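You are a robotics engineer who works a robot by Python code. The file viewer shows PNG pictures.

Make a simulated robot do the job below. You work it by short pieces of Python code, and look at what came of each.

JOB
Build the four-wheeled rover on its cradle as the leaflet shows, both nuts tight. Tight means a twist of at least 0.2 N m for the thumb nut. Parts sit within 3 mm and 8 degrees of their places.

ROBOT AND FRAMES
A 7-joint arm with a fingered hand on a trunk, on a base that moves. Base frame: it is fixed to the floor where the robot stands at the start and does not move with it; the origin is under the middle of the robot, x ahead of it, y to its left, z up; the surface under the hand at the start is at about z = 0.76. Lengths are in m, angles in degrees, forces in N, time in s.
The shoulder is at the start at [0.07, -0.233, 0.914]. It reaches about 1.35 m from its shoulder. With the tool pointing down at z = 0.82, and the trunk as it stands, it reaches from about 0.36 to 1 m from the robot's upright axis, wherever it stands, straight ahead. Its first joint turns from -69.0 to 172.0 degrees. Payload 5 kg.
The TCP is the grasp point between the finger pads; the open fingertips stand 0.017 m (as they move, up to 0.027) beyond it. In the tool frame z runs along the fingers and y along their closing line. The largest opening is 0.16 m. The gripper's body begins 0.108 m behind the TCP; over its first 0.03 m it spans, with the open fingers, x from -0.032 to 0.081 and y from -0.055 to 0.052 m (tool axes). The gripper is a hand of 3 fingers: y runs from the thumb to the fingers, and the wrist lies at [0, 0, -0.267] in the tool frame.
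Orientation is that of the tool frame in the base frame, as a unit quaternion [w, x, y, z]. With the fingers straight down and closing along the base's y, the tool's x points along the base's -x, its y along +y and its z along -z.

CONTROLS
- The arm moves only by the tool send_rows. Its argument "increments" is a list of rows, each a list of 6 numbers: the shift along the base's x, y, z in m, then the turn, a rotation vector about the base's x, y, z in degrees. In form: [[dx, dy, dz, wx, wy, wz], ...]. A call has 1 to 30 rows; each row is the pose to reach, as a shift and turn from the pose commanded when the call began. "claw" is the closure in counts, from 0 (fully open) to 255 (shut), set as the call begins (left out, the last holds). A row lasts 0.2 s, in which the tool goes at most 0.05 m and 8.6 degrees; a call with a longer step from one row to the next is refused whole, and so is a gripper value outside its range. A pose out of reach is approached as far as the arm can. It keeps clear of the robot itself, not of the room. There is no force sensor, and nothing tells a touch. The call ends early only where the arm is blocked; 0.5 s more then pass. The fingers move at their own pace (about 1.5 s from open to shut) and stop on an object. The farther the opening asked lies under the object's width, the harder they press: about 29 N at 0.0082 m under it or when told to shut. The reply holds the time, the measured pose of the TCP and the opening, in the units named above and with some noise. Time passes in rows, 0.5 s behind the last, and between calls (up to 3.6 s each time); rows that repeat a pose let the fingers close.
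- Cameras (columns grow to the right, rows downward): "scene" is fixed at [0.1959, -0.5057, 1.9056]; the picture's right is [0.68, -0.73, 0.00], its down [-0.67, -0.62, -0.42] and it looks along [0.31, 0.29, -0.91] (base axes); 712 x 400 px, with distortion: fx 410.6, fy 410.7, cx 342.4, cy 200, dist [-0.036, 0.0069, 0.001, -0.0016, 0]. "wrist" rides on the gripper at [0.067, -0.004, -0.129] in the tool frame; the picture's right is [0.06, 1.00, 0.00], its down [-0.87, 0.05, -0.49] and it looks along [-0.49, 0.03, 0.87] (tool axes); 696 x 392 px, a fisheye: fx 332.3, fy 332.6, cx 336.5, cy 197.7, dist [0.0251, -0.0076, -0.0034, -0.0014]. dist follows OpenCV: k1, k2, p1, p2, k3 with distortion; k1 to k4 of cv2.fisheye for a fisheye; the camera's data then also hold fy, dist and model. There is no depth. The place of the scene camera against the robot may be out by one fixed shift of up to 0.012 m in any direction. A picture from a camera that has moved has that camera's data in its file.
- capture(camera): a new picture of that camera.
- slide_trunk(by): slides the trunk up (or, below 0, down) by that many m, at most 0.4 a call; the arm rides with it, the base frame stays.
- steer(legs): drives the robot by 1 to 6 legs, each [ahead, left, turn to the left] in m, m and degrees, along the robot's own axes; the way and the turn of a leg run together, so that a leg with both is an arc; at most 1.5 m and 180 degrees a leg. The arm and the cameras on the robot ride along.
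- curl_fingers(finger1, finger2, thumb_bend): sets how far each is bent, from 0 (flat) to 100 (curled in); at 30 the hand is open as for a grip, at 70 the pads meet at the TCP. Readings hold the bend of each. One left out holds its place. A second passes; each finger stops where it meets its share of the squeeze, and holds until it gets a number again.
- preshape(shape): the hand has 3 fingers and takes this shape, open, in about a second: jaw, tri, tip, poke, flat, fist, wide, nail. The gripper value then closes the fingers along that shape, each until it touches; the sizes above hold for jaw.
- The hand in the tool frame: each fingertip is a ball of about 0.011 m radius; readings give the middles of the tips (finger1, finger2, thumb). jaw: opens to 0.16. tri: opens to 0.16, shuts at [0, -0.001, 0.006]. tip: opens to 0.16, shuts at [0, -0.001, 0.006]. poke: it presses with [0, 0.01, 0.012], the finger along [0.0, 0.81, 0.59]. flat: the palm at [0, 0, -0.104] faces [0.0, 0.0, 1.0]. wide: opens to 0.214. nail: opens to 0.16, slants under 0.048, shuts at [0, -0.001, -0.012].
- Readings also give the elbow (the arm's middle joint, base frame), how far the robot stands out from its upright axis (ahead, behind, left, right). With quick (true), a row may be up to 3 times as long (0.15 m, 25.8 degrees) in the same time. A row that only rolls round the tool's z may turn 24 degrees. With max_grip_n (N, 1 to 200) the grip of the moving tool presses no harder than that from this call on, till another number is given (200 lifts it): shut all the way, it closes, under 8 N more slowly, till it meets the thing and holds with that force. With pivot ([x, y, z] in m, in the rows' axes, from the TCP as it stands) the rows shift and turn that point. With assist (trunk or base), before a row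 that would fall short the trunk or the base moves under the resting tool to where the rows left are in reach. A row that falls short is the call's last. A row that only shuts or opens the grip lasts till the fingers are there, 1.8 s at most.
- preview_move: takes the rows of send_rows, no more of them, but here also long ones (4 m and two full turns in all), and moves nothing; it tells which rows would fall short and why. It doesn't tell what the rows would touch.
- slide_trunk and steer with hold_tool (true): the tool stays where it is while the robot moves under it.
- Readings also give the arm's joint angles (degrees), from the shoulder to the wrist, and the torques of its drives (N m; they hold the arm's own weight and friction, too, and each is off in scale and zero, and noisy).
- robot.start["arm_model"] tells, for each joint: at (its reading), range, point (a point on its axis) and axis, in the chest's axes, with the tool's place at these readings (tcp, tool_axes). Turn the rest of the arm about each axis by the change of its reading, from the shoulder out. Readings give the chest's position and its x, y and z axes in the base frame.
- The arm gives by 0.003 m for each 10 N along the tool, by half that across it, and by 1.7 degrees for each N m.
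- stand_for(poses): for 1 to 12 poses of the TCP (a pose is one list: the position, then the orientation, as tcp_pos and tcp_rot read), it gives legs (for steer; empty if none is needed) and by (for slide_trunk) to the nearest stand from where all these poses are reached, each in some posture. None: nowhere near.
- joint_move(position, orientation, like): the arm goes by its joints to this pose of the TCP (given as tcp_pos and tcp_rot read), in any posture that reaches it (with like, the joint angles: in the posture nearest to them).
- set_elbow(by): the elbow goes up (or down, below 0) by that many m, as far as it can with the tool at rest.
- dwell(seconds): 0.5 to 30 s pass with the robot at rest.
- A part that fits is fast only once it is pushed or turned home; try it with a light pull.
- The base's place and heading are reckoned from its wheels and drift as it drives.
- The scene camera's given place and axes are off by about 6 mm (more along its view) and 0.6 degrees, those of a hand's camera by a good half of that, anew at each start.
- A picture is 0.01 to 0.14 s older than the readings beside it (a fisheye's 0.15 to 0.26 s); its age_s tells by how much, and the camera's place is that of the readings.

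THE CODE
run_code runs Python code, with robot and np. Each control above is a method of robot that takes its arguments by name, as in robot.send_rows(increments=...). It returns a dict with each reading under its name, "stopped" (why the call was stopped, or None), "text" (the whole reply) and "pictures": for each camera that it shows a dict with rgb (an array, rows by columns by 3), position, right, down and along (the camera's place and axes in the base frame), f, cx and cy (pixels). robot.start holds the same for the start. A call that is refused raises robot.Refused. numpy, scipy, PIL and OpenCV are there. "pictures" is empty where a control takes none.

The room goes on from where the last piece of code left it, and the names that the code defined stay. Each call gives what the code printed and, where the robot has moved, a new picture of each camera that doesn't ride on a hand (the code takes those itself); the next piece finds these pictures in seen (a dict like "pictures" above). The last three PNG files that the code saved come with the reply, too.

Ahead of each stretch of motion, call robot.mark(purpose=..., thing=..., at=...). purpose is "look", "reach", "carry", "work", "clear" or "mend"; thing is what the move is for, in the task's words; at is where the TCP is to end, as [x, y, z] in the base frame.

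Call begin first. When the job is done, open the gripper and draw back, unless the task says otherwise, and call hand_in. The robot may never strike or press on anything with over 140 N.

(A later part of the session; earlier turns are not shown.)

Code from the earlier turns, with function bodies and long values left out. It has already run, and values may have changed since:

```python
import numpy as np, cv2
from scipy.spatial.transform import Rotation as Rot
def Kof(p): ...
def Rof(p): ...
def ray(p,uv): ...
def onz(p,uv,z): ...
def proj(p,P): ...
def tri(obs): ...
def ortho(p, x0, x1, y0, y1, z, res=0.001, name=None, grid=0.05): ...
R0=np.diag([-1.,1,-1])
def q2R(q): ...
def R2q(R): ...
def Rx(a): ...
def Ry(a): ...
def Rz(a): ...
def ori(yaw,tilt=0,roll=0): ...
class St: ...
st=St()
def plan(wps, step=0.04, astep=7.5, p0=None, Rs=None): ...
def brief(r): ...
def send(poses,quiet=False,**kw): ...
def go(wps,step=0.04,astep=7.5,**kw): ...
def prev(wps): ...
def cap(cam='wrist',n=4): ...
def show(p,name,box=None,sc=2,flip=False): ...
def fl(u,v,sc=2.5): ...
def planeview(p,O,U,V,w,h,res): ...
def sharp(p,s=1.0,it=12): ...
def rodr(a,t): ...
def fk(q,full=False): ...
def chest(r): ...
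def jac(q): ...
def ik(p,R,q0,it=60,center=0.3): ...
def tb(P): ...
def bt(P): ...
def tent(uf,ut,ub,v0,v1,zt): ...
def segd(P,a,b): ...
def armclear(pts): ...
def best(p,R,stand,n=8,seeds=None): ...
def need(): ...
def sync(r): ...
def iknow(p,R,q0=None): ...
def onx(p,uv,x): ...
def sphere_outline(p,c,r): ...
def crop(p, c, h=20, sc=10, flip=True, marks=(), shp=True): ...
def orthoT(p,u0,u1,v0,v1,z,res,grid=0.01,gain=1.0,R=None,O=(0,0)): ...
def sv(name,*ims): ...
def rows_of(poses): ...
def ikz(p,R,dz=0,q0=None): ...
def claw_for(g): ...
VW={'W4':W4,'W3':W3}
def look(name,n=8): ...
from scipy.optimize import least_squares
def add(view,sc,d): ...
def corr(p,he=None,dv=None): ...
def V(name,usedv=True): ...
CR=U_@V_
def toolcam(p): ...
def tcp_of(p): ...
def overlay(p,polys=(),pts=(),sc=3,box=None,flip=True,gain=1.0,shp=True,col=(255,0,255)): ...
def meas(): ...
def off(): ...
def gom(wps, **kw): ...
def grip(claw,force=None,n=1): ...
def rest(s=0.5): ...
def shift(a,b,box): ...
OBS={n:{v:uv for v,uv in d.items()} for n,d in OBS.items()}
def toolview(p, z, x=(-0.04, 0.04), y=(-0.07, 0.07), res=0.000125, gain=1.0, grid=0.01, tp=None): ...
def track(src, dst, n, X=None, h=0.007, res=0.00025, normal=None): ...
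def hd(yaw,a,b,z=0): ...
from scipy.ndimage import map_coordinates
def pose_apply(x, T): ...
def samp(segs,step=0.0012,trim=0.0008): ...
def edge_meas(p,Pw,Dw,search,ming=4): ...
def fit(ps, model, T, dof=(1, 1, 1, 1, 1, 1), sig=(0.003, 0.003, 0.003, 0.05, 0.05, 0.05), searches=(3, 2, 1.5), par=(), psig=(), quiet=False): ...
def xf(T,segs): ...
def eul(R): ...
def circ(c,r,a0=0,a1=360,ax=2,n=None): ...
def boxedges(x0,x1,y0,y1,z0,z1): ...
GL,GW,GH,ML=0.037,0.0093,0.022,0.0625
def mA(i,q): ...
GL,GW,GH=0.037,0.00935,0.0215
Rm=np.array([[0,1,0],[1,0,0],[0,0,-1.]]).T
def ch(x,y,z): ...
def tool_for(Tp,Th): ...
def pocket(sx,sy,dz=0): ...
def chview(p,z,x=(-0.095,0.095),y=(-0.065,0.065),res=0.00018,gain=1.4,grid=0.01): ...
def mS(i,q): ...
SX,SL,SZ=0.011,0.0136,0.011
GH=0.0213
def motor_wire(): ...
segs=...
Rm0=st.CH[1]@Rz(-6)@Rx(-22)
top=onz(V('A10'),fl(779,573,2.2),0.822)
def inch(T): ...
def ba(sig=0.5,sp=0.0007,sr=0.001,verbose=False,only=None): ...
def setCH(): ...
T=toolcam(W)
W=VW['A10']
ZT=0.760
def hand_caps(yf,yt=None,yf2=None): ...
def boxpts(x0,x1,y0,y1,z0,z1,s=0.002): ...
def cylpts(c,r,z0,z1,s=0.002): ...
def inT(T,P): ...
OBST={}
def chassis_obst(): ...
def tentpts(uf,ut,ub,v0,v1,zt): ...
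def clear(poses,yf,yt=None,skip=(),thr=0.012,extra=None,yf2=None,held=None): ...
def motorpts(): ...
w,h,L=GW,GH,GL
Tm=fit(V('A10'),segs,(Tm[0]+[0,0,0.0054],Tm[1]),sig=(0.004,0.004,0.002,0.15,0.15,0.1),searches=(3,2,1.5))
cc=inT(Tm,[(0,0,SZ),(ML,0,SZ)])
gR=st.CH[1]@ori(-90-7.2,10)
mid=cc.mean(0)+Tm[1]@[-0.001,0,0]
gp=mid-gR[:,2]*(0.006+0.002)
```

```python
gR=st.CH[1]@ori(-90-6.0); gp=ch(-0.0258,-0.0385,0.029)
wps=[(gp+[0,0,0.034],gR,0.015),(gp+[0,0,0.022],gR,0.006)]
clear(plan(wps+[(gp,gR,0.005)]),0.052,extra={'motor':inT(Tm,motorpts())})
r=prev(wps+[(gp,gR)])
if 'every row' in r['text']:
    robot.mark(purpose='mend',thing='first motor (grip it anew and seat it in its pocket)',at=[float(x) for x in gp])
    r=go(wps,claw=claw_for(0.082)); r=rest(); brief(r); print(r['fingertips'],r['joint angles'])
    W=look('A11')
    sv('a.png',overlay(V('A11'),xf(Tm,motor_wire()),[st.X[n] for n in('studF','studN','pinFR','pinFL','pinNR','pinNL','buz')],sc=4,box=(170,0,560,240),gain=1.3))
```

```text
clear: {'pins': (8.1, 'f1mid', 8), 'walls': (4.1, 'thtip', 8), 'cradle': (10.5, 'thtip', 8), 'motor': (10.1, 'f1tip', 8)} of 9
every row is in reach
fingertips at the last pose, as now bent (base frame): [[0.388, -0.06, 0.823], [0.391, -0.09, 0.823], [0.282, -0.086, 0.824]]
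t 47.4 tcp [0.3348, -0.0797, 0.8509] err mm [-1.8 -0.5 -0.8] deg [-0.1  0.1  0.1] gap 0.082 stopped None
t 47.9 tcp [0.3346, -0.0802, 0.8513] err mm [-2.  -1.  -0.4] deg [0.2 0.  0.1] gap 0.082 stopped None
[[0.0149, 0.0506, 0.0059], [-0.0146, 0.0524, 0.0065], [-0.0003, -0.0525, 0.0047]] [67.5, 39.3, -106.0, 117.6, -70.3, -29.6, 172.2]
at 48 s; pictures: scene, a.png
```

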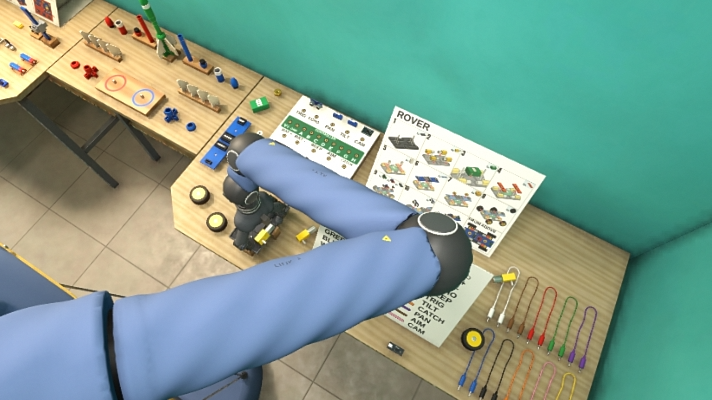

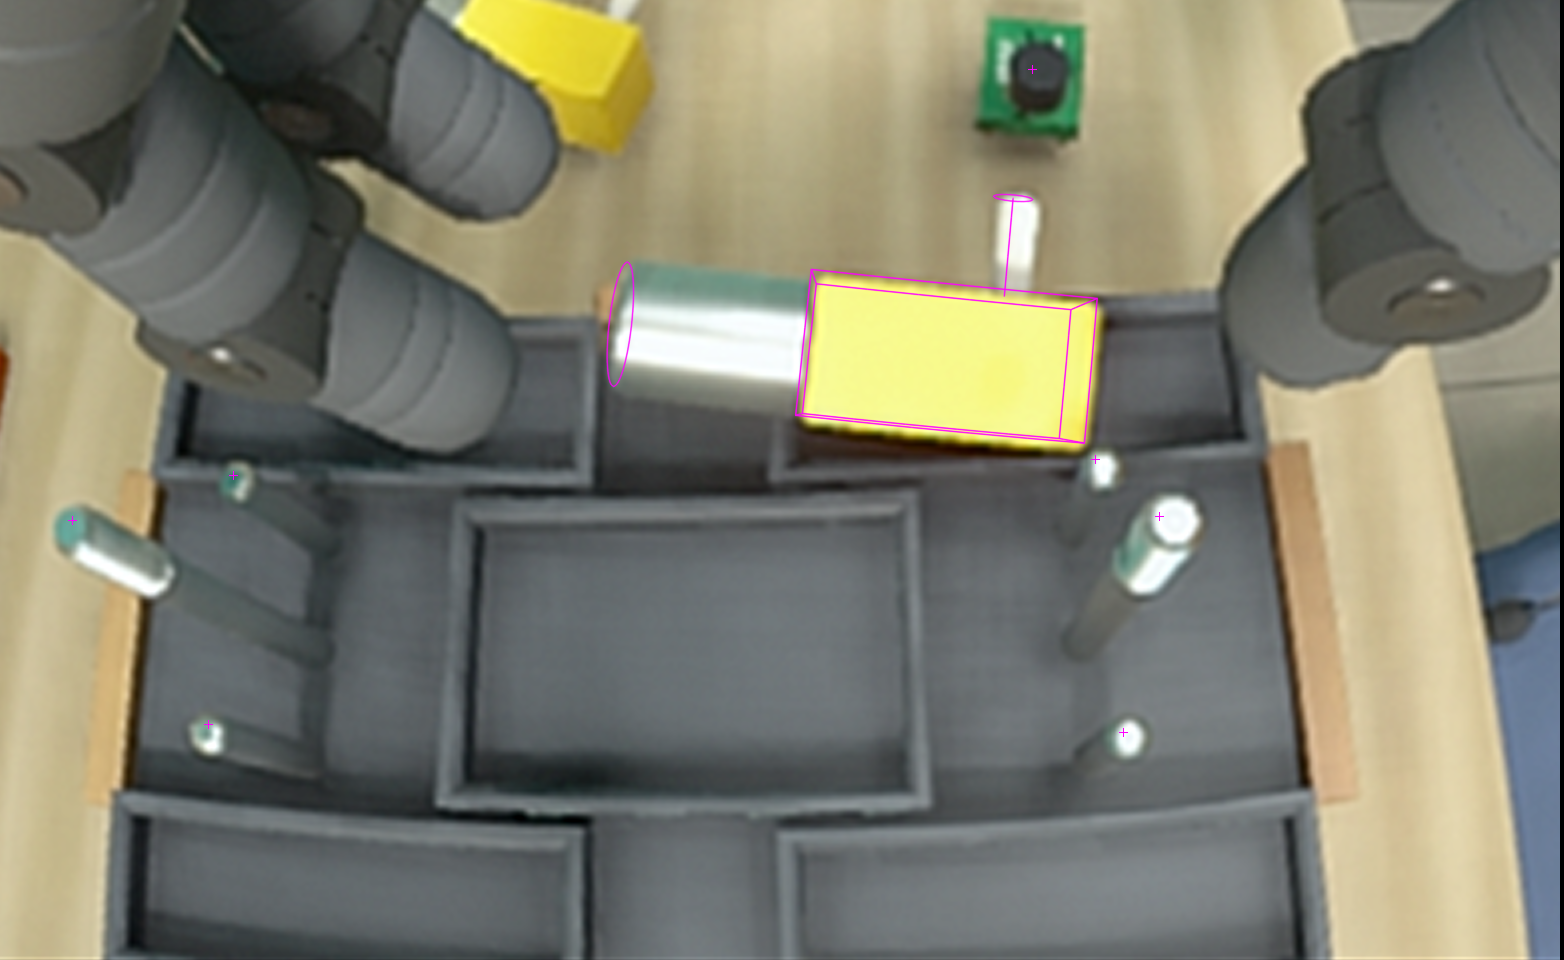

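```python
def gov(view,wps,**kw):
    # waypoints in the coordinates of a picture taken at the present pose
    t,Rv=tcp_of(V(view)); c=VW[view]; e=t-c['cmd_p']; E=Rv@c['cmd_R'].T; out=[]
    for w in wps:
        R=None if (len(w)<2 or w[1] is None) else E.T@w[1]
        out.append((np.array(w[0],float)-e,R)+tuple(w[2:]))
    return go(out,**kw)
Tm2=fit(V('A11'),segs,Tm,sig=(0.002,0.002,0.001,0.05,0.05,0.05),searches=(4,2,1.5)); print(inch(Tm2))
cc=inT(Tm2,[(0,0,SZ),(ML,0,SZ)]); print([inch((c,Tm[1]))[0] for c in cc])
d=cc[1]-cc[0]; 
gp=cc.mean(0)-d/np.linalg.norm(d)*0.001; gp+=st.CH[1]@[0,-0.0003,0]; gp[2]=st.CH[0][2]+0.0288
print(inch((gp,gR))[0],inch(tcp_of(V('A11'))))
gov('A11',[(gp+[0,0,0.016],None,0.006),(gp,None,0.005)])
grip(claw_for(0.054),force=12)
r=rest(); print(r['fingertips'])
W=look('A12'); T=toolcam(W)
t,Rv=tcp_of(V('A12')); T0=(Rv.T@(Tm2[0]-t),Rv.T@Tm2[1])
Th=fit(T,segs,T0,sig=(0.003,0.003,0.002,0.1,0.05,0.05),searches=(4,2,1.5)); print(np.round(Th[0],4),eul(Th[1]@Rm.T))
sv('a.png',overlay(T,xf(Th,motor_wire()),sc=5,box=(200,60,500,240),gain=1.3))
```

```text
view 0 n 114 / 135 med|e| 0.14 per edge [-0.1, -0.1, -0.0, 0.1, 0.0, -0.4, 0.0, -0.1, None]
 sd [ 0.26  0.28  0.39  9.99 12.89  4.82] par []
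(array([-56.1, -37.8,   9.1]), array([-24.59,  -2.77,  -8.2 ]))
[array([-55.9, -33.2,  19.1]), array([  5.9, -42.1,  22.1])]
[-26.  -37.8  28.8] (array([-28.3, -37.3,  49.9]), array([-179.99,   -0.21,   84.12]))
t 49.3 tcp [0.3384, -0.0808, 0.8308] err mm [-0.5 -1.6  0.2] deg [0.  0.  0.1] gap 0.0821 stopped None
t 50.8 tcp [0.3384, -0.0807, 0.8312] err mm [-0.5 -1.5  0.6] deg [0.2 0.  0.1] gap 0.055 stopped None
   tips [[0.0149, 0.0372, 0.0066], [-0.0153, 0.0391, 0.0068], [0.0002, -0.0389, 0.0053]] bend [56.0, 56.0, 56.0]
[[0.0149, 0.0372, 0.0066], [-0.0153, 0.0391, 0.0068], [0.0002, -0.0389, 0.0053]]
 view 0 n 79 / 135 med|e| 0.15 per edge [0.0, -0.1, -0.3, 0.0, 0.0, -1.2, None, -0.0, None]
 sd [ 0.35  0.43  0.65 22.83 13.08 10.03] par []
[-0.0032 -0.0335  0.0189] [ -1.01 -26.42   2.38]
at 51 s; pictures: scene, a.png
```

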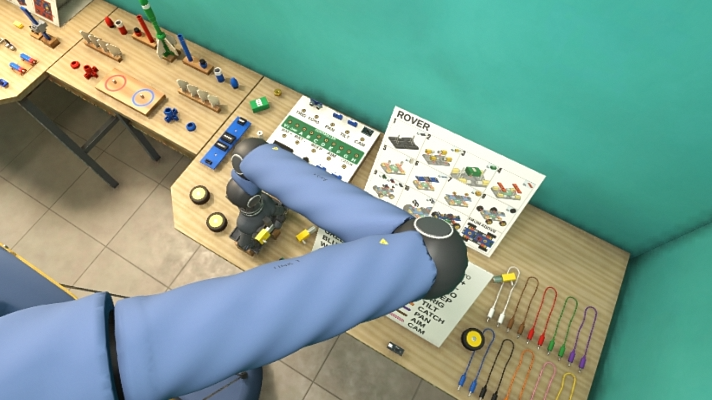

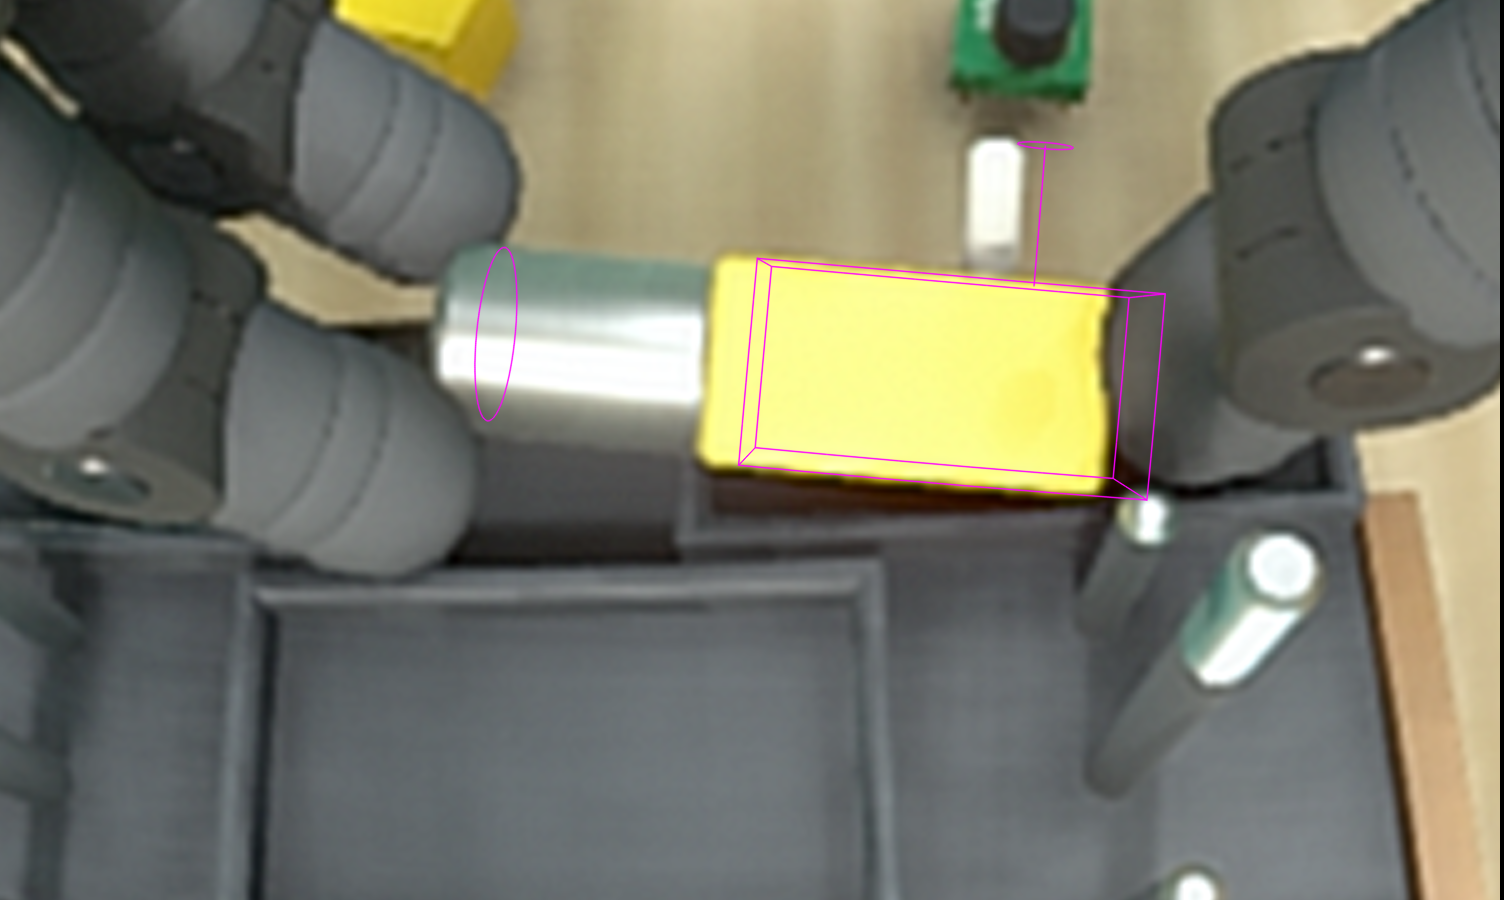

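```python
segs2=[[(0.001,-w,h),(L,-w,h)],[(L,-w,h),(L,w,h)],[(0.001,w,h),(L,w,h)],[(0,0.005,h),(0,w,h)],
 [(SX-.0027,-w-.006,SZ),(SX-.0027,-w-SL+.001,SZ)],[(SX+.0027,-w-.006,SZ),(SX+.0027,-w-SL+.001,SZ)],[(SX-.002,-w-SL,SZ),(SX+.002,-w-SL,SZ)],
 [(L+.002,-0.0088,SZ),(ML-.003,-0.0088,SZ)],[(L+.004,0.0088,SZ),(ML-.006,0.0088,SZ)]]
Th=fit(T,segs2,(Th[0]+[0,0.0042,0],Th[1]),sig=(0.003,0.003,0.002,0.1,0.05,0.05),searches=(3,2,1.5)); print(np.round(Th[0],4),eul(Th[1]@Rm.T))
PX,PY=0.048,0.0372
def pocket(sx,sy,dz=0,roll=0):
    R=st.CH[1]@Rz(0 if sx<0 else 180)@Rx(roll); return ch(sx*(PX+ML/2),sy*PY,dz+SZ)-R@[0,0,SZ],R
p,R=tool_for(pocket(-1,-1,0.015,-11),Th); print(inch((p,R@R0.T)))
t,Rv=tcp_of(V('A12'))
wps=[(t+[0,0,0.006],Rv,0.003),((t+p)/2+[0,0,0.004]+st.CH[1]@[0.006,0,0],Rot.from_rotvec(0.7*Rot.from_matrix(R@Rv.T).as_rotvec()).as_matrix()@Rv,0.005),(p,R,0.006)]
clear(plan(wps,astep=4,p0=t,Rs=Rv)[1:],0.038,held=inT(Th,motorpts()))
r=prev(wps)
if 'every row' in r['text']:
    r=gov('A12',wps,astep=4); r=rest(); brief(r); print(r['fingertips'],r['joint angles'])
    W=look('A13'); T=toolcam(W)
    Th2=fit(T,segs2,Th,sig=(0.002,0.002,0.002,0.1,0.05,0.05),searches=(3,2,1.5)); print(np.round(Th2[0],4),eul(Th2[1]@Rm.T))
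    t,Rv=tcp_of(V('A13')); Tw=(t+Rv@Th2[0],Rv@Th2[1]); print(inch(Tw))
    def chwire(z=0.0085):
        S=[]
        for sx in(-1,1):
            for sy in(-1,1): S.append([(sx*.0155,sy*.027,z),(sx*.0805,sy*.027,z),(sx*.0805,sy*.0475,z),(sx*.0155,sy*.0475,z),(sx*.0155,sy*.027,z)])
        S.append([(-.03,-.0195,z),(.03,-.0195,z),(.03,.0195,z),(-.03,.0195,z),(-.03,-.0195,z)])
        return xf(st.CH,S)
    sv('a.png',overlay(V('A13'),xf(Tw,motor_wire())+chwire(),[st.X[n] for n in('studF','studN','pinFR','pinFL','pinNR','pinNL','buz')],sc=4,box=(200,0,590,240),gain=1.3))
```

```text
view 0 n 104 / 120 med|e| 0.21 per edge [0.0, 0.0, -0.0, -0.2, 0.4, -0.5, -0.5, 0.0, 1.4]
 sd [ 0.29  0.26  0.38 14.1   9.88  6.5 ] par []
[-0.0035 -0.0289  0.0192] [ -1.79 -26.04   1.91]
(array([-49.9, -40.1,  34. ]), array([ -1.31,  15.08, -88.84]))
  clear: {'pins': (4.8, 'held', 0), 'walls': (4.2, 'held', 0), 'cradle': (9.0, 'f2tip', 7)} of 8
every row is in reach
fingertips at the last pose, as now bent (base frame): [[0.347, -0.063, 0.831], [0.354, -0.091, 0.824], [0.275, -0.095, 0.83]]
t 53.6 tcp [0.3144, -0.0864, 0.8349] err mm [ 0.4 -1.  -0.9] deg [ 0.1 -0.2 -0.2] gap 0.0559 stopped None
t 54.1 tcp [0.3144, -0.0867, 0.8349] err mm [ 0.4 -1.3 -0.9] deg [ 0.1 -0.2 -0.4] gap 0.0559 stopped None
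[[0.0149, 0.0372, 0.0066], [-0.0153, 0.0391, 0.0068], [0.0002, -0.0389, 0.0053]] [61.9, 49.9, -103.9, 118.5, -51.8, -24.1, 146.9]
 view 0 n 106 / 120 med|e| 0.19 per edge [0.0, 0.2, -0.0, -0.1, 0.4, -0.4, 0.4, -0.1, None]
 sd [ 0.27  0.27  0.38 14.05  9.25  6.46] par []
[-0.0044 -0.0288  0.0204] [ -2.58 -27.23   2.31]
(array([-78.5, -39.9,  14.7]), array([-12.26,  -0.7 ,  -0.47]))
at 54 s; pictures: scene, a.png
```

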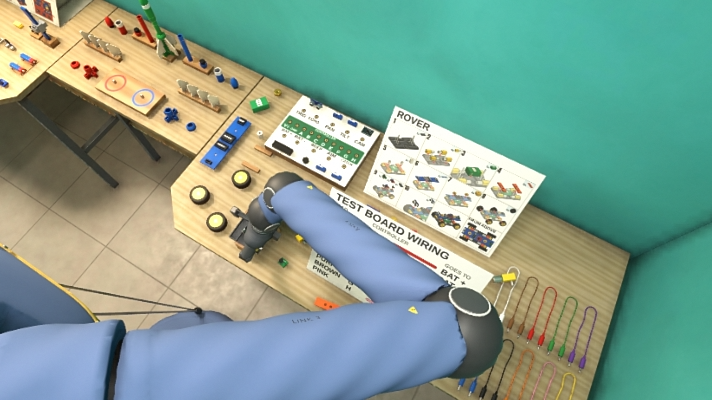

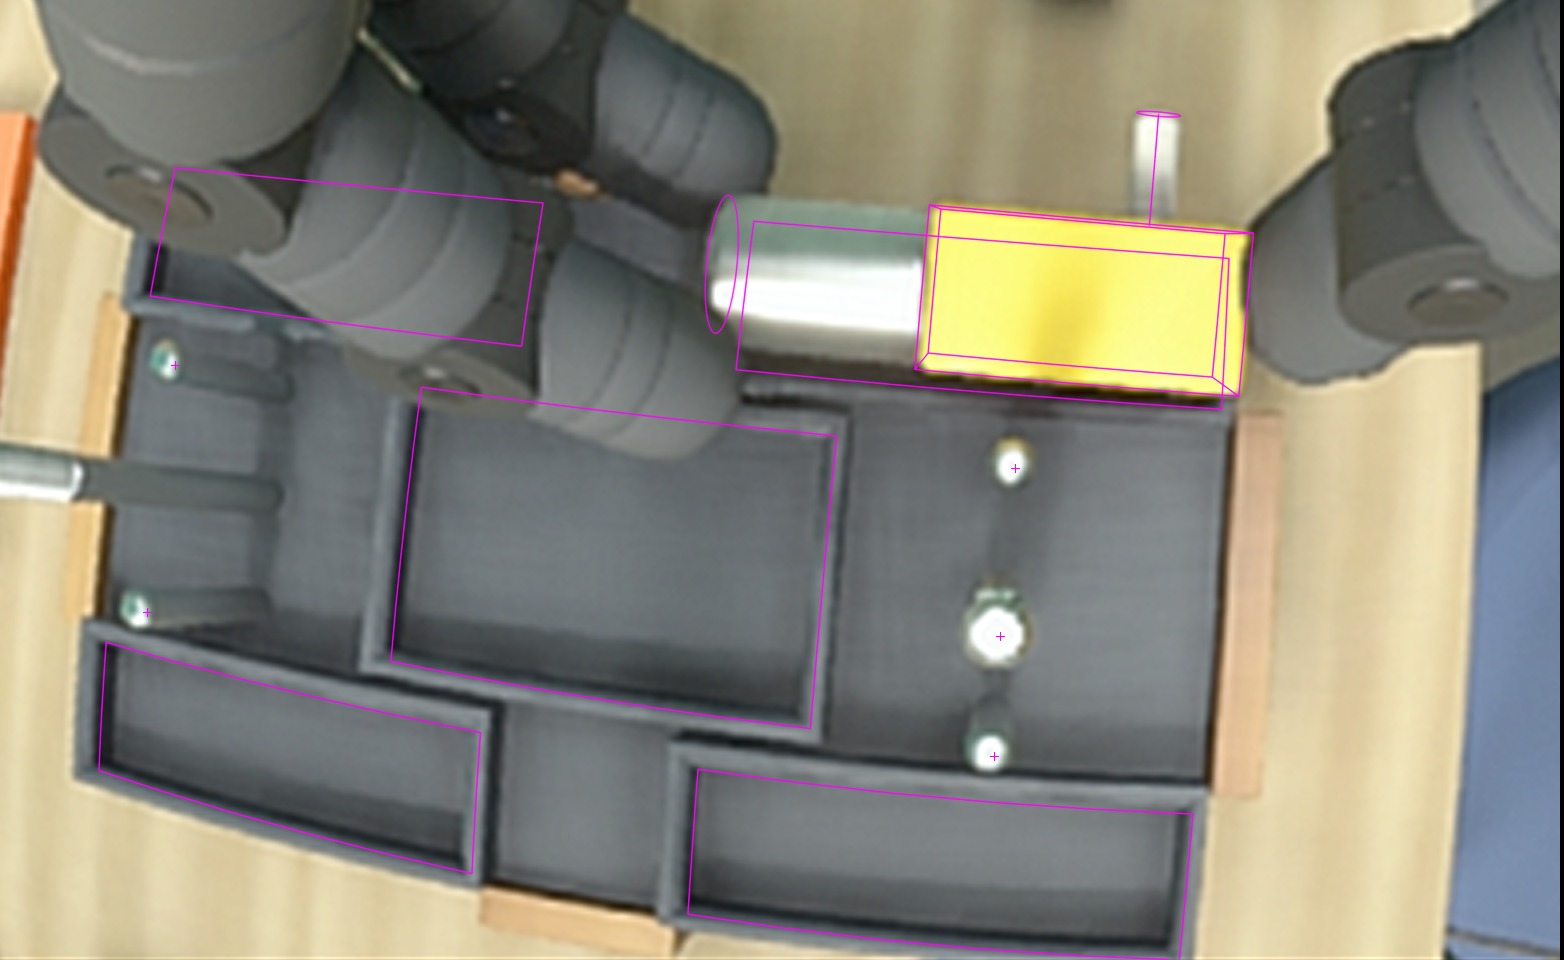

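```python
def occl(p,extra=(),margin=0.002,skip=('walls','cradle','wall')):
    D=np.full((392,696),9.,np.float32); t,R=tcp_of(p); ft=np.array(p['rd']['fingertips']) if 'rd' in p else np.array([[0,.054,0],[0,.054,0],[0,-.055,0]])
    S=[];rr=[]
    for n,a,b,r in hand_caps(ft[0,1],-ft[2,1],ft[1,1])[:10]:
        S.append(np.linspace(a,b,10)@R.T+t);rr+=[r+margin]*10
    for k in list(OBST):
        if k in skip or k in('card','leaflet','testboard'): continue
        S.append(OBST[k][::2]);rr+=[0.002]*len(S[-1])
    for e in extra: S.append(e[::2]);rr+=[0.002]*len(S[-1])
    S=np.concatenate(S);rr=np.array(rr);d=np.linalg.norm(S-p['position'],axis=1);uv=proj(p,S)
    for i in np.argsort(-d):
        if -100<uv[i,0]<800 and -100<uv[i,1]<500: cv2.circle(D,(int(round(uv[i,0])),int(round(uv[i,1]))),int(round(rr[i]/d[i]*340)),float(d[i]),-1)
    return D
def visible(p,D,P,tol=0.006):
    uv=np.round(proj(p,P).reshape(-1,2)).astype(int);ok=(uv[:,0]>3)&(uv[:,0]<692)&(uv[:,1]>3)&(uv[:,1]<388)&(np.hypot(uv[:,0]-336,uv[:,1]-198)<350)
    u=np.clip(uv,0,[695,391]);return ok&(np.linalg.norm(P-p['position'],axis=1)<D[u[:,1],u[:,0]]+tol)
CHP=np.array([.083,.013,.0245,.05,.0025,.0325,.022,.0085])
def wall_lines(q):
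    xo,xi,yi,yo,t,bx,by,z=q;h=t/2;S=[]
    def rect(x0,x1,y0,y1):
        c=[(x0,y0,z),(x1,y0,z),(x1,y1,z),(x0,y1,z)];return [[c[i],c[(i+1)%4]] for i in range(4)]
    for sx in(-1,1):
        for sy in(-1,1): S+=rect(sx*(xi+h),sx*(xo-h),sy*(yi+h),sy*(yo-h))
    return S+rect(-bx+h,bx-h,-by+h,by-h)
def wall_samples(q):
    P=[];D=[]
    for i,(a,b) in enumerate(wall_lines(q)):
        a=np.array(a);b=np.array(b);n=20 if i%2==0 else 8;L=np.linalg.norm(b-a);d=(b-a)/L
        for s in np.linspace(0.003,L-0.003,n): P.append(a+d*s);D.append(d)
    return np.array(P),np.array(D)
def ridge_meas(p,Pw,Dw,search,hw=0.00125):
    im=p['rgb'].astype(float).mean(2)
    u=proj(p,Pw);t=proj(p,Pw+Dw*0.0005)-u;t/=np.linalg.norm(t,axis=1)[:,None];n=np.c_[-t[:,1],t[:,0]]
    N=np.cross(Dw,[0,0,1.]);wpx=np.abs(((proj(p,Pw+N*hw)-u)*n).sum(1))
    s=np.arange(-search,search+.01,0.2)
    def I(o):
        v=0
        for k in(-1.5,0,1.5):
            Q=u[:,None]+n[:,None]*(s[None,:]+o[:,None])[...,None]+t[:,None]*k;v=v+map_coordinates(im,[Q[...,1],Q[...,0]],order=1,mode='nearest')/3
        return v
    e=np.maximum(wpx-0.8,0)
    g1=I(e)-I(wpx+0.8);g2=I(-e)-I(-wpx-0.8);g=np.minimum(g1,12)+np.minimum(g2,12)+0.3*(np.minimum(g1,30)+np.minimum(g2,30))
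    j=g[:,1:-1].argmax(1)+1;ii=np.arange(len(u))
    ok=(j>1)&(j<len(s)-2)&(g1[ii,j]>2)&(g2[ii,j]>2)
    return u+n*s[j][:,None],n,ok
def reg(view,extra=(),q=None,quiet=False,skip=('walls','cradle','wall')):
    P,Dd=wall_samples(CHP);Pw=inT(st.CH,P);Dw=Dd@st.CH[1].T
    st.dv[view]=np.zeros(6);p=V(view);vis=visible(p,occl(p,extra,skip=skip),Pw);Pw=Pw[vis];Dw=Dw[vis]
    x=np.zeros(6);sg=np.array([.0008]*3+[.0012]*3)
    for se in(4,2.5,1.6):
        m,n,ok=ridge_meas(corr(VW[view],None,x),Pw,Dw,se)
        def res(x):
            e=((proj(corr(VW[view],None,x),Pw)-m)*n).sum(1)[ok]/0.5
            return np.r_[0.5*np.sign(e)*np.sqrt(np.log1p(e*e)),x/sg]
        x=least_squares(res,x,x_scale=sg).x
    st.dv[view]=x;e=((proj(V(view),Pw)-m)*n).sum(1)[ok]
    if not quiet: print(' reg',view,'n',ok.sum(),'/',len(ok),'med',np.round(np.median(np.abs(e)),2),'dv',np.round(x[:3]*1000,1),np.round(np.degrees(x[3:]),2))
    return vis,m,n,ok
EX={'A10':[inT(Tm,motorpts())],'A11':[inT(Tm,motorpts())],'A13':[inT(Tw,motorpts())],'A3':[],'A9':[inT(Tm,motorpts())],'A2d':[],'A1':[]}
for it in range(2):
    M={v:reg(v,EX[v]) for v in ('A10','A11','A13','A3','A9')}
    def res(x):
        q=CHP.copy();q[[0,1,2,3,5,6,7]]+=x[:7];P=inT(st.CH,wall_samples(q)[0]);r=[x[:7]/0.001]
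        for j,(v,(vis,m,n,ok)) in enumerate(M.items()):
            dv=x[7+6*j:13+6*j];e=((proj(corr(VW[v],None,dv),P[vis])-m)*n).sum(1)[ok]/0.5
            r+=[0.5*np.sign(e)*np.sqrt(np.log1p(e*e)),dv/np.array([.0008]*3+[.0012]*3)]
        return np.concatenate(r)
    s=least_squares(res,np.r_[np.zeros(7),np.concatenate([st.dv[v] for v in M])],x_scale=0.001);CHP[[0,1,2,3,5,6,7]]+=s.x[:7];print(np.round(CHP*1000,2))
reg('A13',EX['A13'])
t,Rv=tcp_of(V('A13')); Tw=(t+Rv@Th2[0],Rv@Th2[1]); print(inch(Tw),[inch((c,Rv))[0] for c in inT(Tw,[(0,GW,0),(0,-GW,0),(GL,GW,0),(GL,-GW,0),(ML,0,SZ)])])
sv('a.png',overlay(V('A13'),xf(Tw,motor_wire())+xf(st.CH,wall_lines(CHP)),[st.X[n] for n in('studF','studN','pinFR','pinFL','pinNR','pinNL','buz')],sc=4,box=(200,0,590,240),gain=1.3))
```

```text
reg A10 n 131 / 199 med 0.51 dv [-1.4  0.5  1.6] [-0.    0.02  0.03]
 reg A11 n 128 / 178 med 0.32 dv [-0.  -0.5  2.2] [-0.03 -0.01  0.02]
 reg A13 n 92 / 165 med 0.59 dv [-1.2 -0.   0.7] [-0.    0.03 -0.  ]
 reg A3 n 45 / 62 med 0.2 dv [ 0.7 -1.1  0.4] [-0.02 -0.01 -0.01]
 reg A9 n 101 / 167 med 0.28 dv [-0.4  0.4  0.2] [ 0.01  0.   -0.02]
[82.41 12.67 23.93 49.51  2.5  32.6  21.64  8.64]
 reg A10 n 146 / 198 med 0.22 dv [-1.   0.4  0. ] [ 0.01  0.03 -0.04]
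 reg A11 n 146 / 178 med 0.21 dv [ 0.5 -0.7  0.3] [-0.02 -0.01 -0.04]
 reg A13 n 102 / 167 med 0.22 dv [-1.  -0.  -0.3] [-0.    0.03 -0.04]
 reg A3 n 51 / 62 med 0.17 dv [ 0.2 -0.7  0.5] [-0.01 -0.01 -0.01]
 reg A9 n 123 / 172 med 0.21 dv [-0.2 -0.1  0.4] [-0.01  0.   -0.03]
[82.17 12.63 23.78 49.36  2.5  32.67 21.57  8.87]
 reg A13 n 105 / 167 med 0.39 dv [-0.9  0.  -0.5] [-0.    0.03 -0.05]
(array([-79.5, -39.6,  14.2]), array([-12.26,  -0.67,  -0.52])) [array([-79.4, -30.4,  12.2]), array([-79.6, -48.7,  16.1]), array([-42.4, -30.8,  12.6]), array([-42.6, -49. ,  16.6]), array([-17.1, -37.8,  25.6])]
at 54 s; pictures: a.png
```

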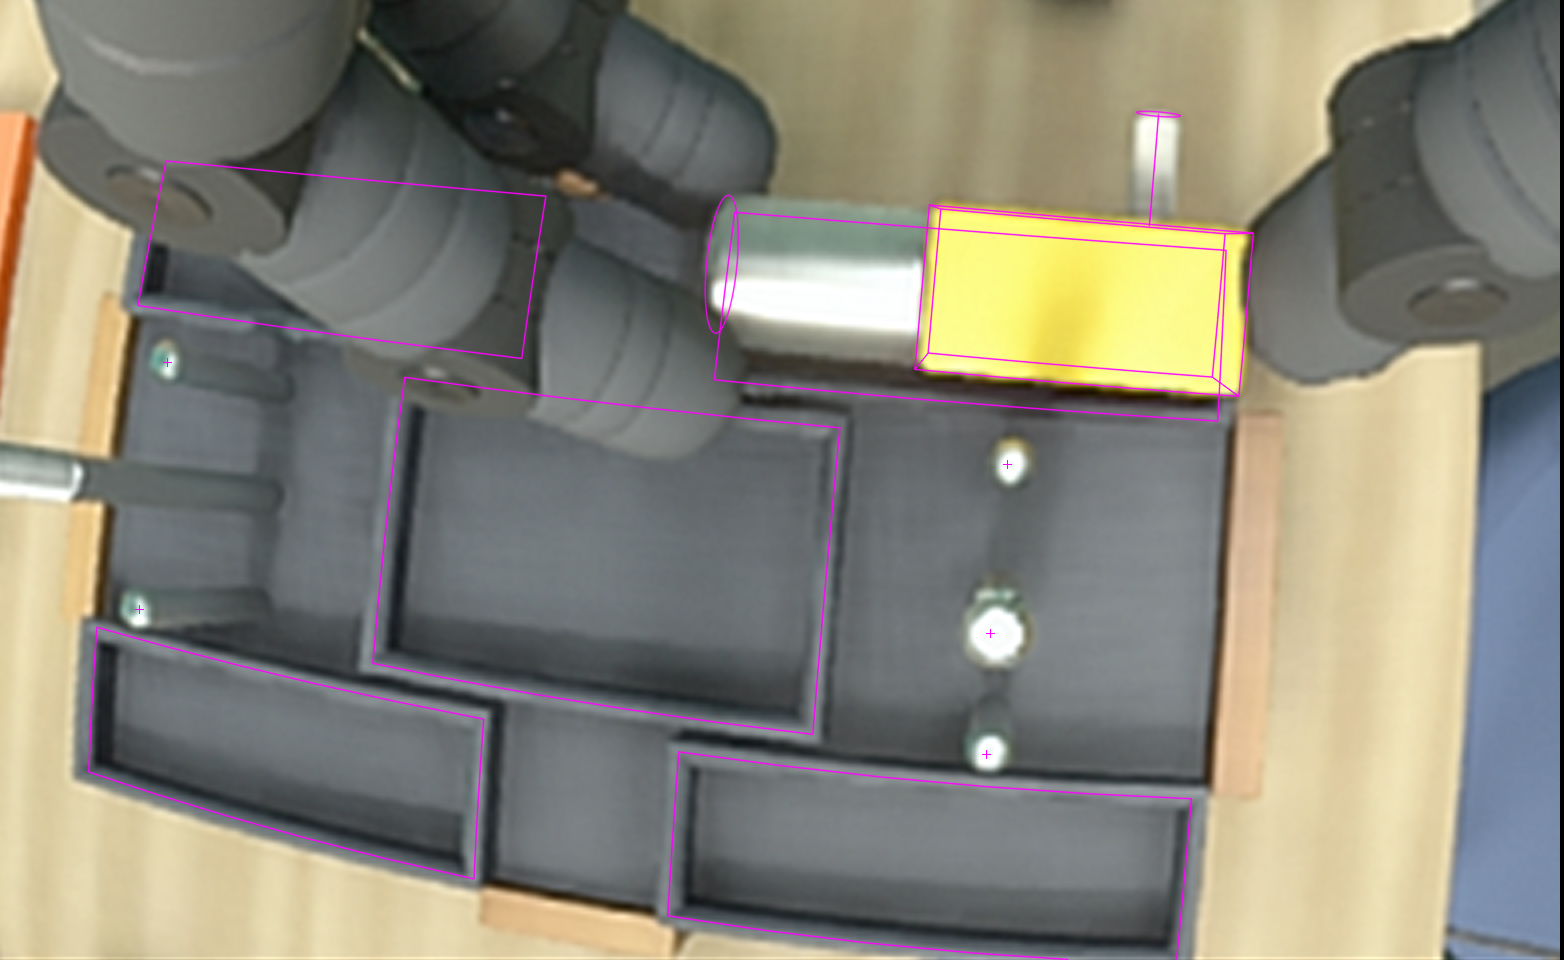

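```python
PX,PY=0.0474,0.0366
def cv_(x,y,z): return st.CH[1]@np.array([x,y,z])*0.001
go([(st.p+cv_(0.9,2.9,-1.5),None,0.004),(st.p+cv_(0.9,2.9,-7.5),None,0.003)]); r=rest(); brief(r); print(r['fingertips'])
def inhand(view,segs,Th,wire,pts,sig=(0.002,0.002,0.001,0.05,0.05,0.05),se=(3,2,1.5),doreg=True,box=(200,0,590,240),sc=4,name='a.png'):
    W=VW[view];T=toolcam(W)
    Th2=fit(T,segs,Th,sig=sig,searches=se); print(' in hand',np.round(Th2[0]*1000,1),'turned',eul(Th2[1]@Th[1].T))
    t,Rv=tcp_of(V(view)); Tw=(t+Rv@Th2[0],Rv@Th2[1])
    if doreg:
        reg(view,[inT(Tw,pts)]); t,Rv=tcp_of(V(view)); Tw=(t+Rv@Th2[0],Rv@Th2[1])
    print(' part in chassis',inch(Tw),'tcp',inch((t,Rv))[0])
    sv(name,overlay(V(view),xf(Tw,wire)+xf(st.CH,wall_lines(CHP)),sc=sc,box=box,gain=1.3))
    return Th2,Tw
look('A14'); Th2,Tw=inhand('A14',segs2,Th2,motor_wire(),motorpts())
print([inch((c,Rv))[0] for c in inT(Tw,[(0,GW,0),(0,-GW,0),(GL,GW,0),(GL,-GW,0),(ML,0,SZ)])])
```

```text
t 55.2 tcp [0.3155, -0.0833, 0.8307] err mm [ 1.2 -0.9  2.4] deg [ 0.1 -0.5 -0.3] gap 0.0552 stopped None
t 55.7 tcp [0.3155, -0.0833, 0.8306] err mm [ 1.2 -0.9  2.3] deg [ 0.  -0.6 -0.3] gap 0.0557 stopped None
[[0.0142, 0.0372, 0.0055], [-0.0147, 0.0384, 0.0048], [0.0002, -0.0389, 0.0053]]
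 view 0 n 109 / 120 med|e| 0.2 per edge [-0.0, -0.1, -0.0, -1.5, -0.0, -1.2, -0.2, -0.2, 0.6]
 sd [ 0.26  0.23  0.33 10.49  8.63  5.08] par []
 in hand [ -4.8 -28.9  18.4] turned [-3.4  -0.68 -2.59]
 reg A14 n 98 / 153 med 0.21 dv [0.1 0.6 0.2] [ 0.02  0.01 -0.03]
 part in chassis (array([-77.1, -37.1,   9.9]), array([-12.87,  -5.02,   1.13])) tcp [-48.  -36.6  28.4]
[array([-77.1, -28. ,   7.8]), array([-77.1, -46.3,  11.9]), array([-40.3, -27.3,  11. ]), array([-40.3, -45.5,  15.2]), array([-15.9, -33.5,  26. ])]
at 56 s; pictures: scene, a.png
```

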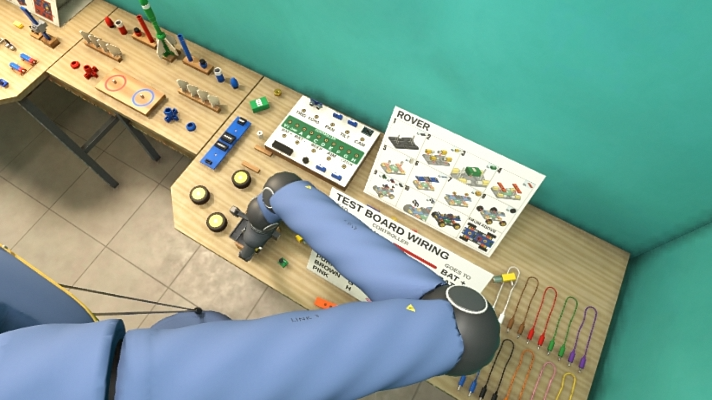

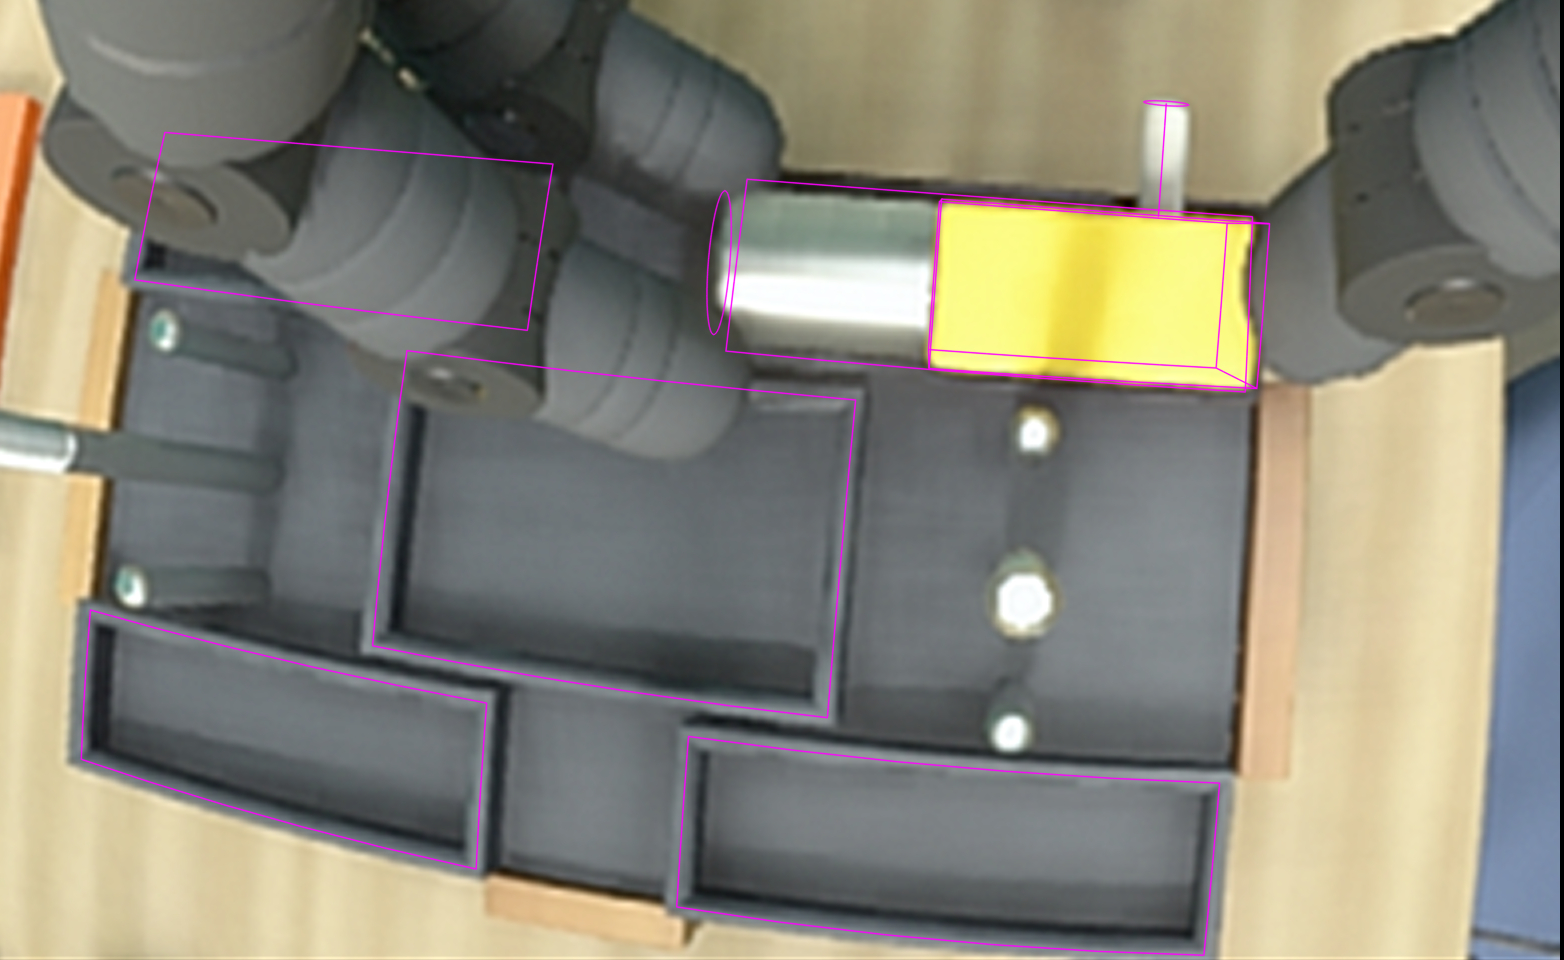

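```python
robot.mark(purpose='clear',thing='first motor',at=[0.315,-0.083,0.85])
go([(st.p+cv_(-0.5,0,2.5),None,0.004),(st.p+cv_(-0.5,0,2.5),None,0.004),(st.p+cv_(-0.5,0,2.5),None,0.004)],claw=claw_for(0.074))
go([(st.p+cv_(0,0,18),None,0.009)]); r=rest(); brief(r)
look('A15'); reg('A15',[inT(pocket(-1,-1),motorpts())])
Tp=pocket(-1,-1)
sv('a.png',overlay(V('A15'),xf(Tp,motor_wire())+xf(st.CH,wall_lines(CHP)),sc=4,box=(200,0,590,240),gain=1.3))
```

```text
t 56.7 tcp [0.3134, -0.0836, 0.83] err mm [-0.4 -1.1 -0.8] deg [ 0.2 -0.1 -0.3] gap 0.0722 stopped None
t 57.7 tcp [0.3133, -0.0834, 0.8485] err mm [-0.5 -0.9 -0.3] deg [ 0.1 -0.3 -0.4] gap 0.0739 stopped None
t 58.2 tcp [0.3131, -0.0834, 0.8484] err mm [-0.7 -0.9 -0.4] deg [ 0.1 -0.3 -0.4] gap 0.0736 stopped None
 reg A15 n 99 / 185 med 0.23 dv [-0.2  0.2  0.3] [ 0.01  0.01 -0.02]
at 58 s; pictures: scene, a.png
```

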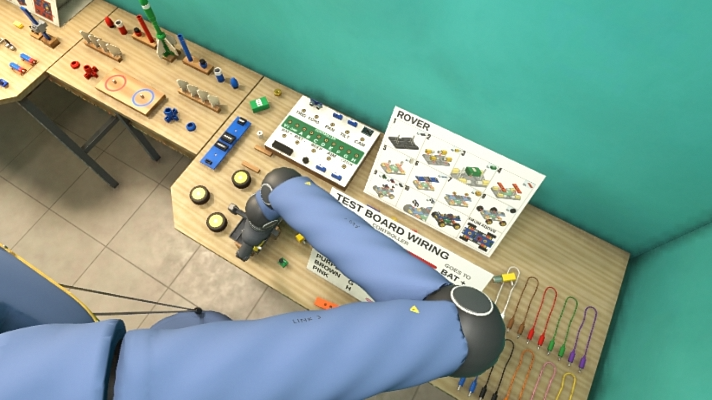

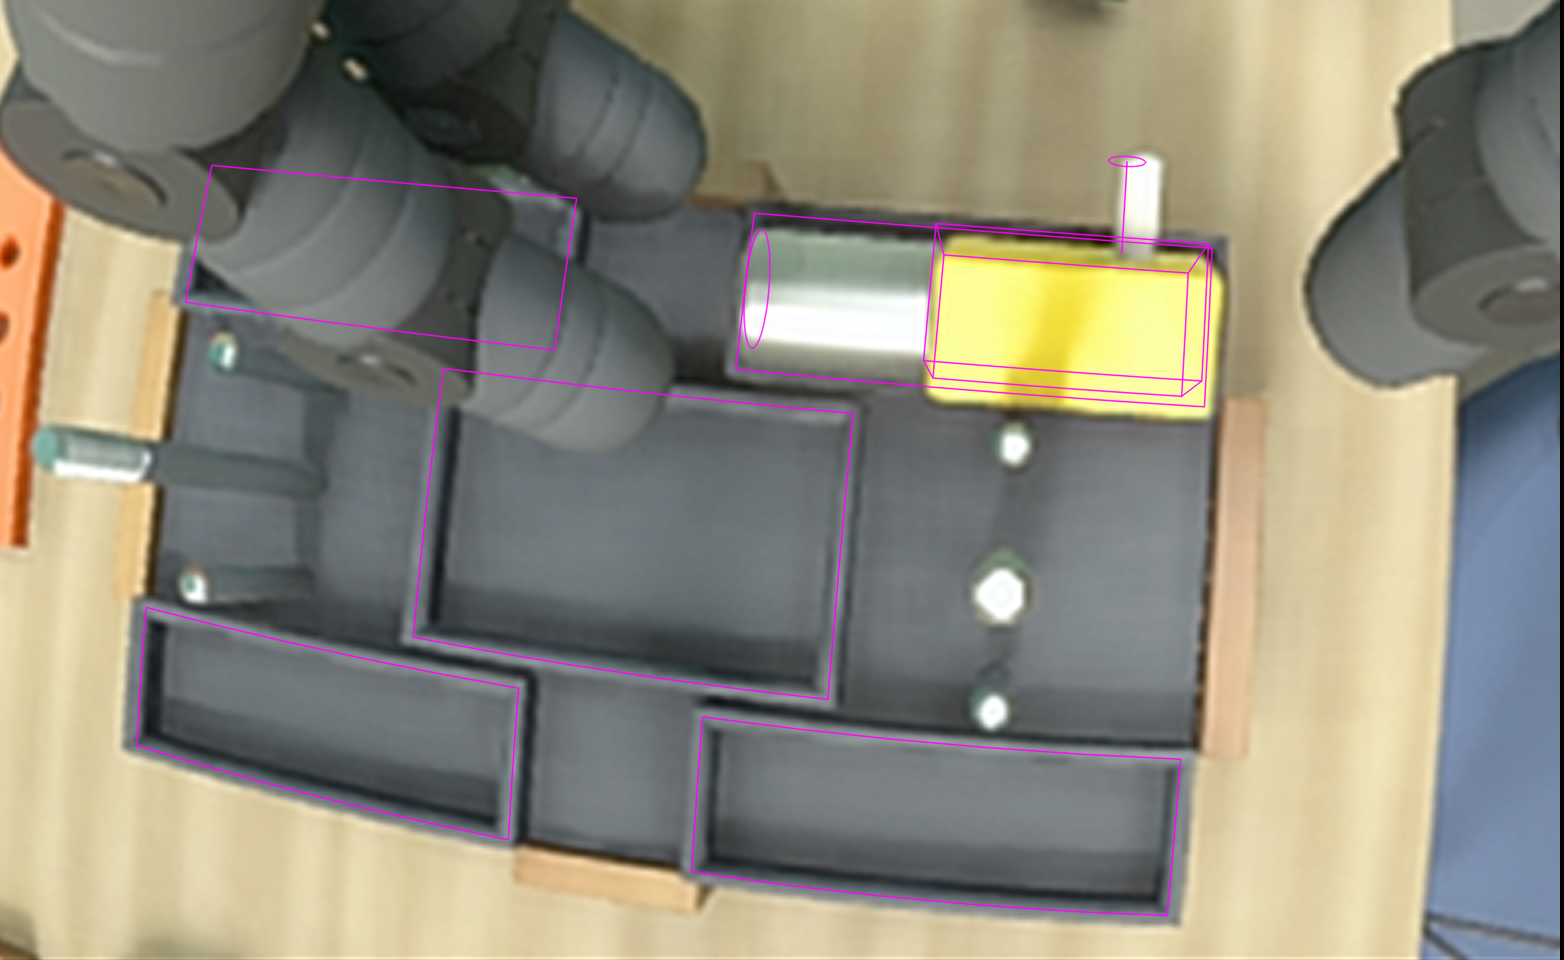

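```python
segs3=[[(0.001,-w,h),(L,-w,h)],[(L,-w,h),(L,w,h)],[(0.001,w,h),(L,w,h)],[(0,-w,h),(0,w,h)],[(0.016,-w,0.003),(L,-w,0.003)],
 [(SX-.0027,-w-.006,SZ),(SX-.0027,-w-SL+.001,SZ)],[(SX+.0027,-w-.006,SZ),(SX+.0027,-w-SL+.001,SZ)],[(SX-.002,-w-SL,SZ),(SX+.002,-w-SL,SZ)],
 [(L+.002,-0.0088,SZ),(ML-.003,-0.0088,SZ)]]
Tm=fit(V('A15'),segs3,pocket(-1,-1,0.007,-14),sig=(0.002,0.002,0.003,0.1,0.05,0.03),searches=(4,2,1.5)); print(inch(Tm))
print([inch((c,Rv))[0] for c in inT(Tm,[(0,GW,0),(0,-GW,0),(GL,GW,0),(GL,-GW,0),(ML,0,SZ)])])
sv('a.png',overlay(V('A15'),xf(Tm,motor_wire()),sc=10,box=(270,120,420,215),gain=1.3))
sv('b.png',overlay(V('A15'),sc=10,box=(270,120,420,215),gain=1.6))
```

```text
view 0 n 92 / 137 med|e| 0.25 per edge [-0.1, -0.0, -0.0, -0.1, -0.1, 0.1, -0.5, None, 0.4]
 sd [ 0.25  0.18  0.66  6.91 14.62  3.44] par []
(array([-80.8, -38. ,   7.5]), array([-12.31,   3.9 ,  -0.12]))
[array([-81. , -28.9,   5.5]), array([-80.7, -47.2,   9.5]), array([-44., -29.,   3.]), array([-43.8, -47.2,   7. ]), array([-17.8, -35.8,  14. ])]
at 58 s; pictures: a.png, b.png
```

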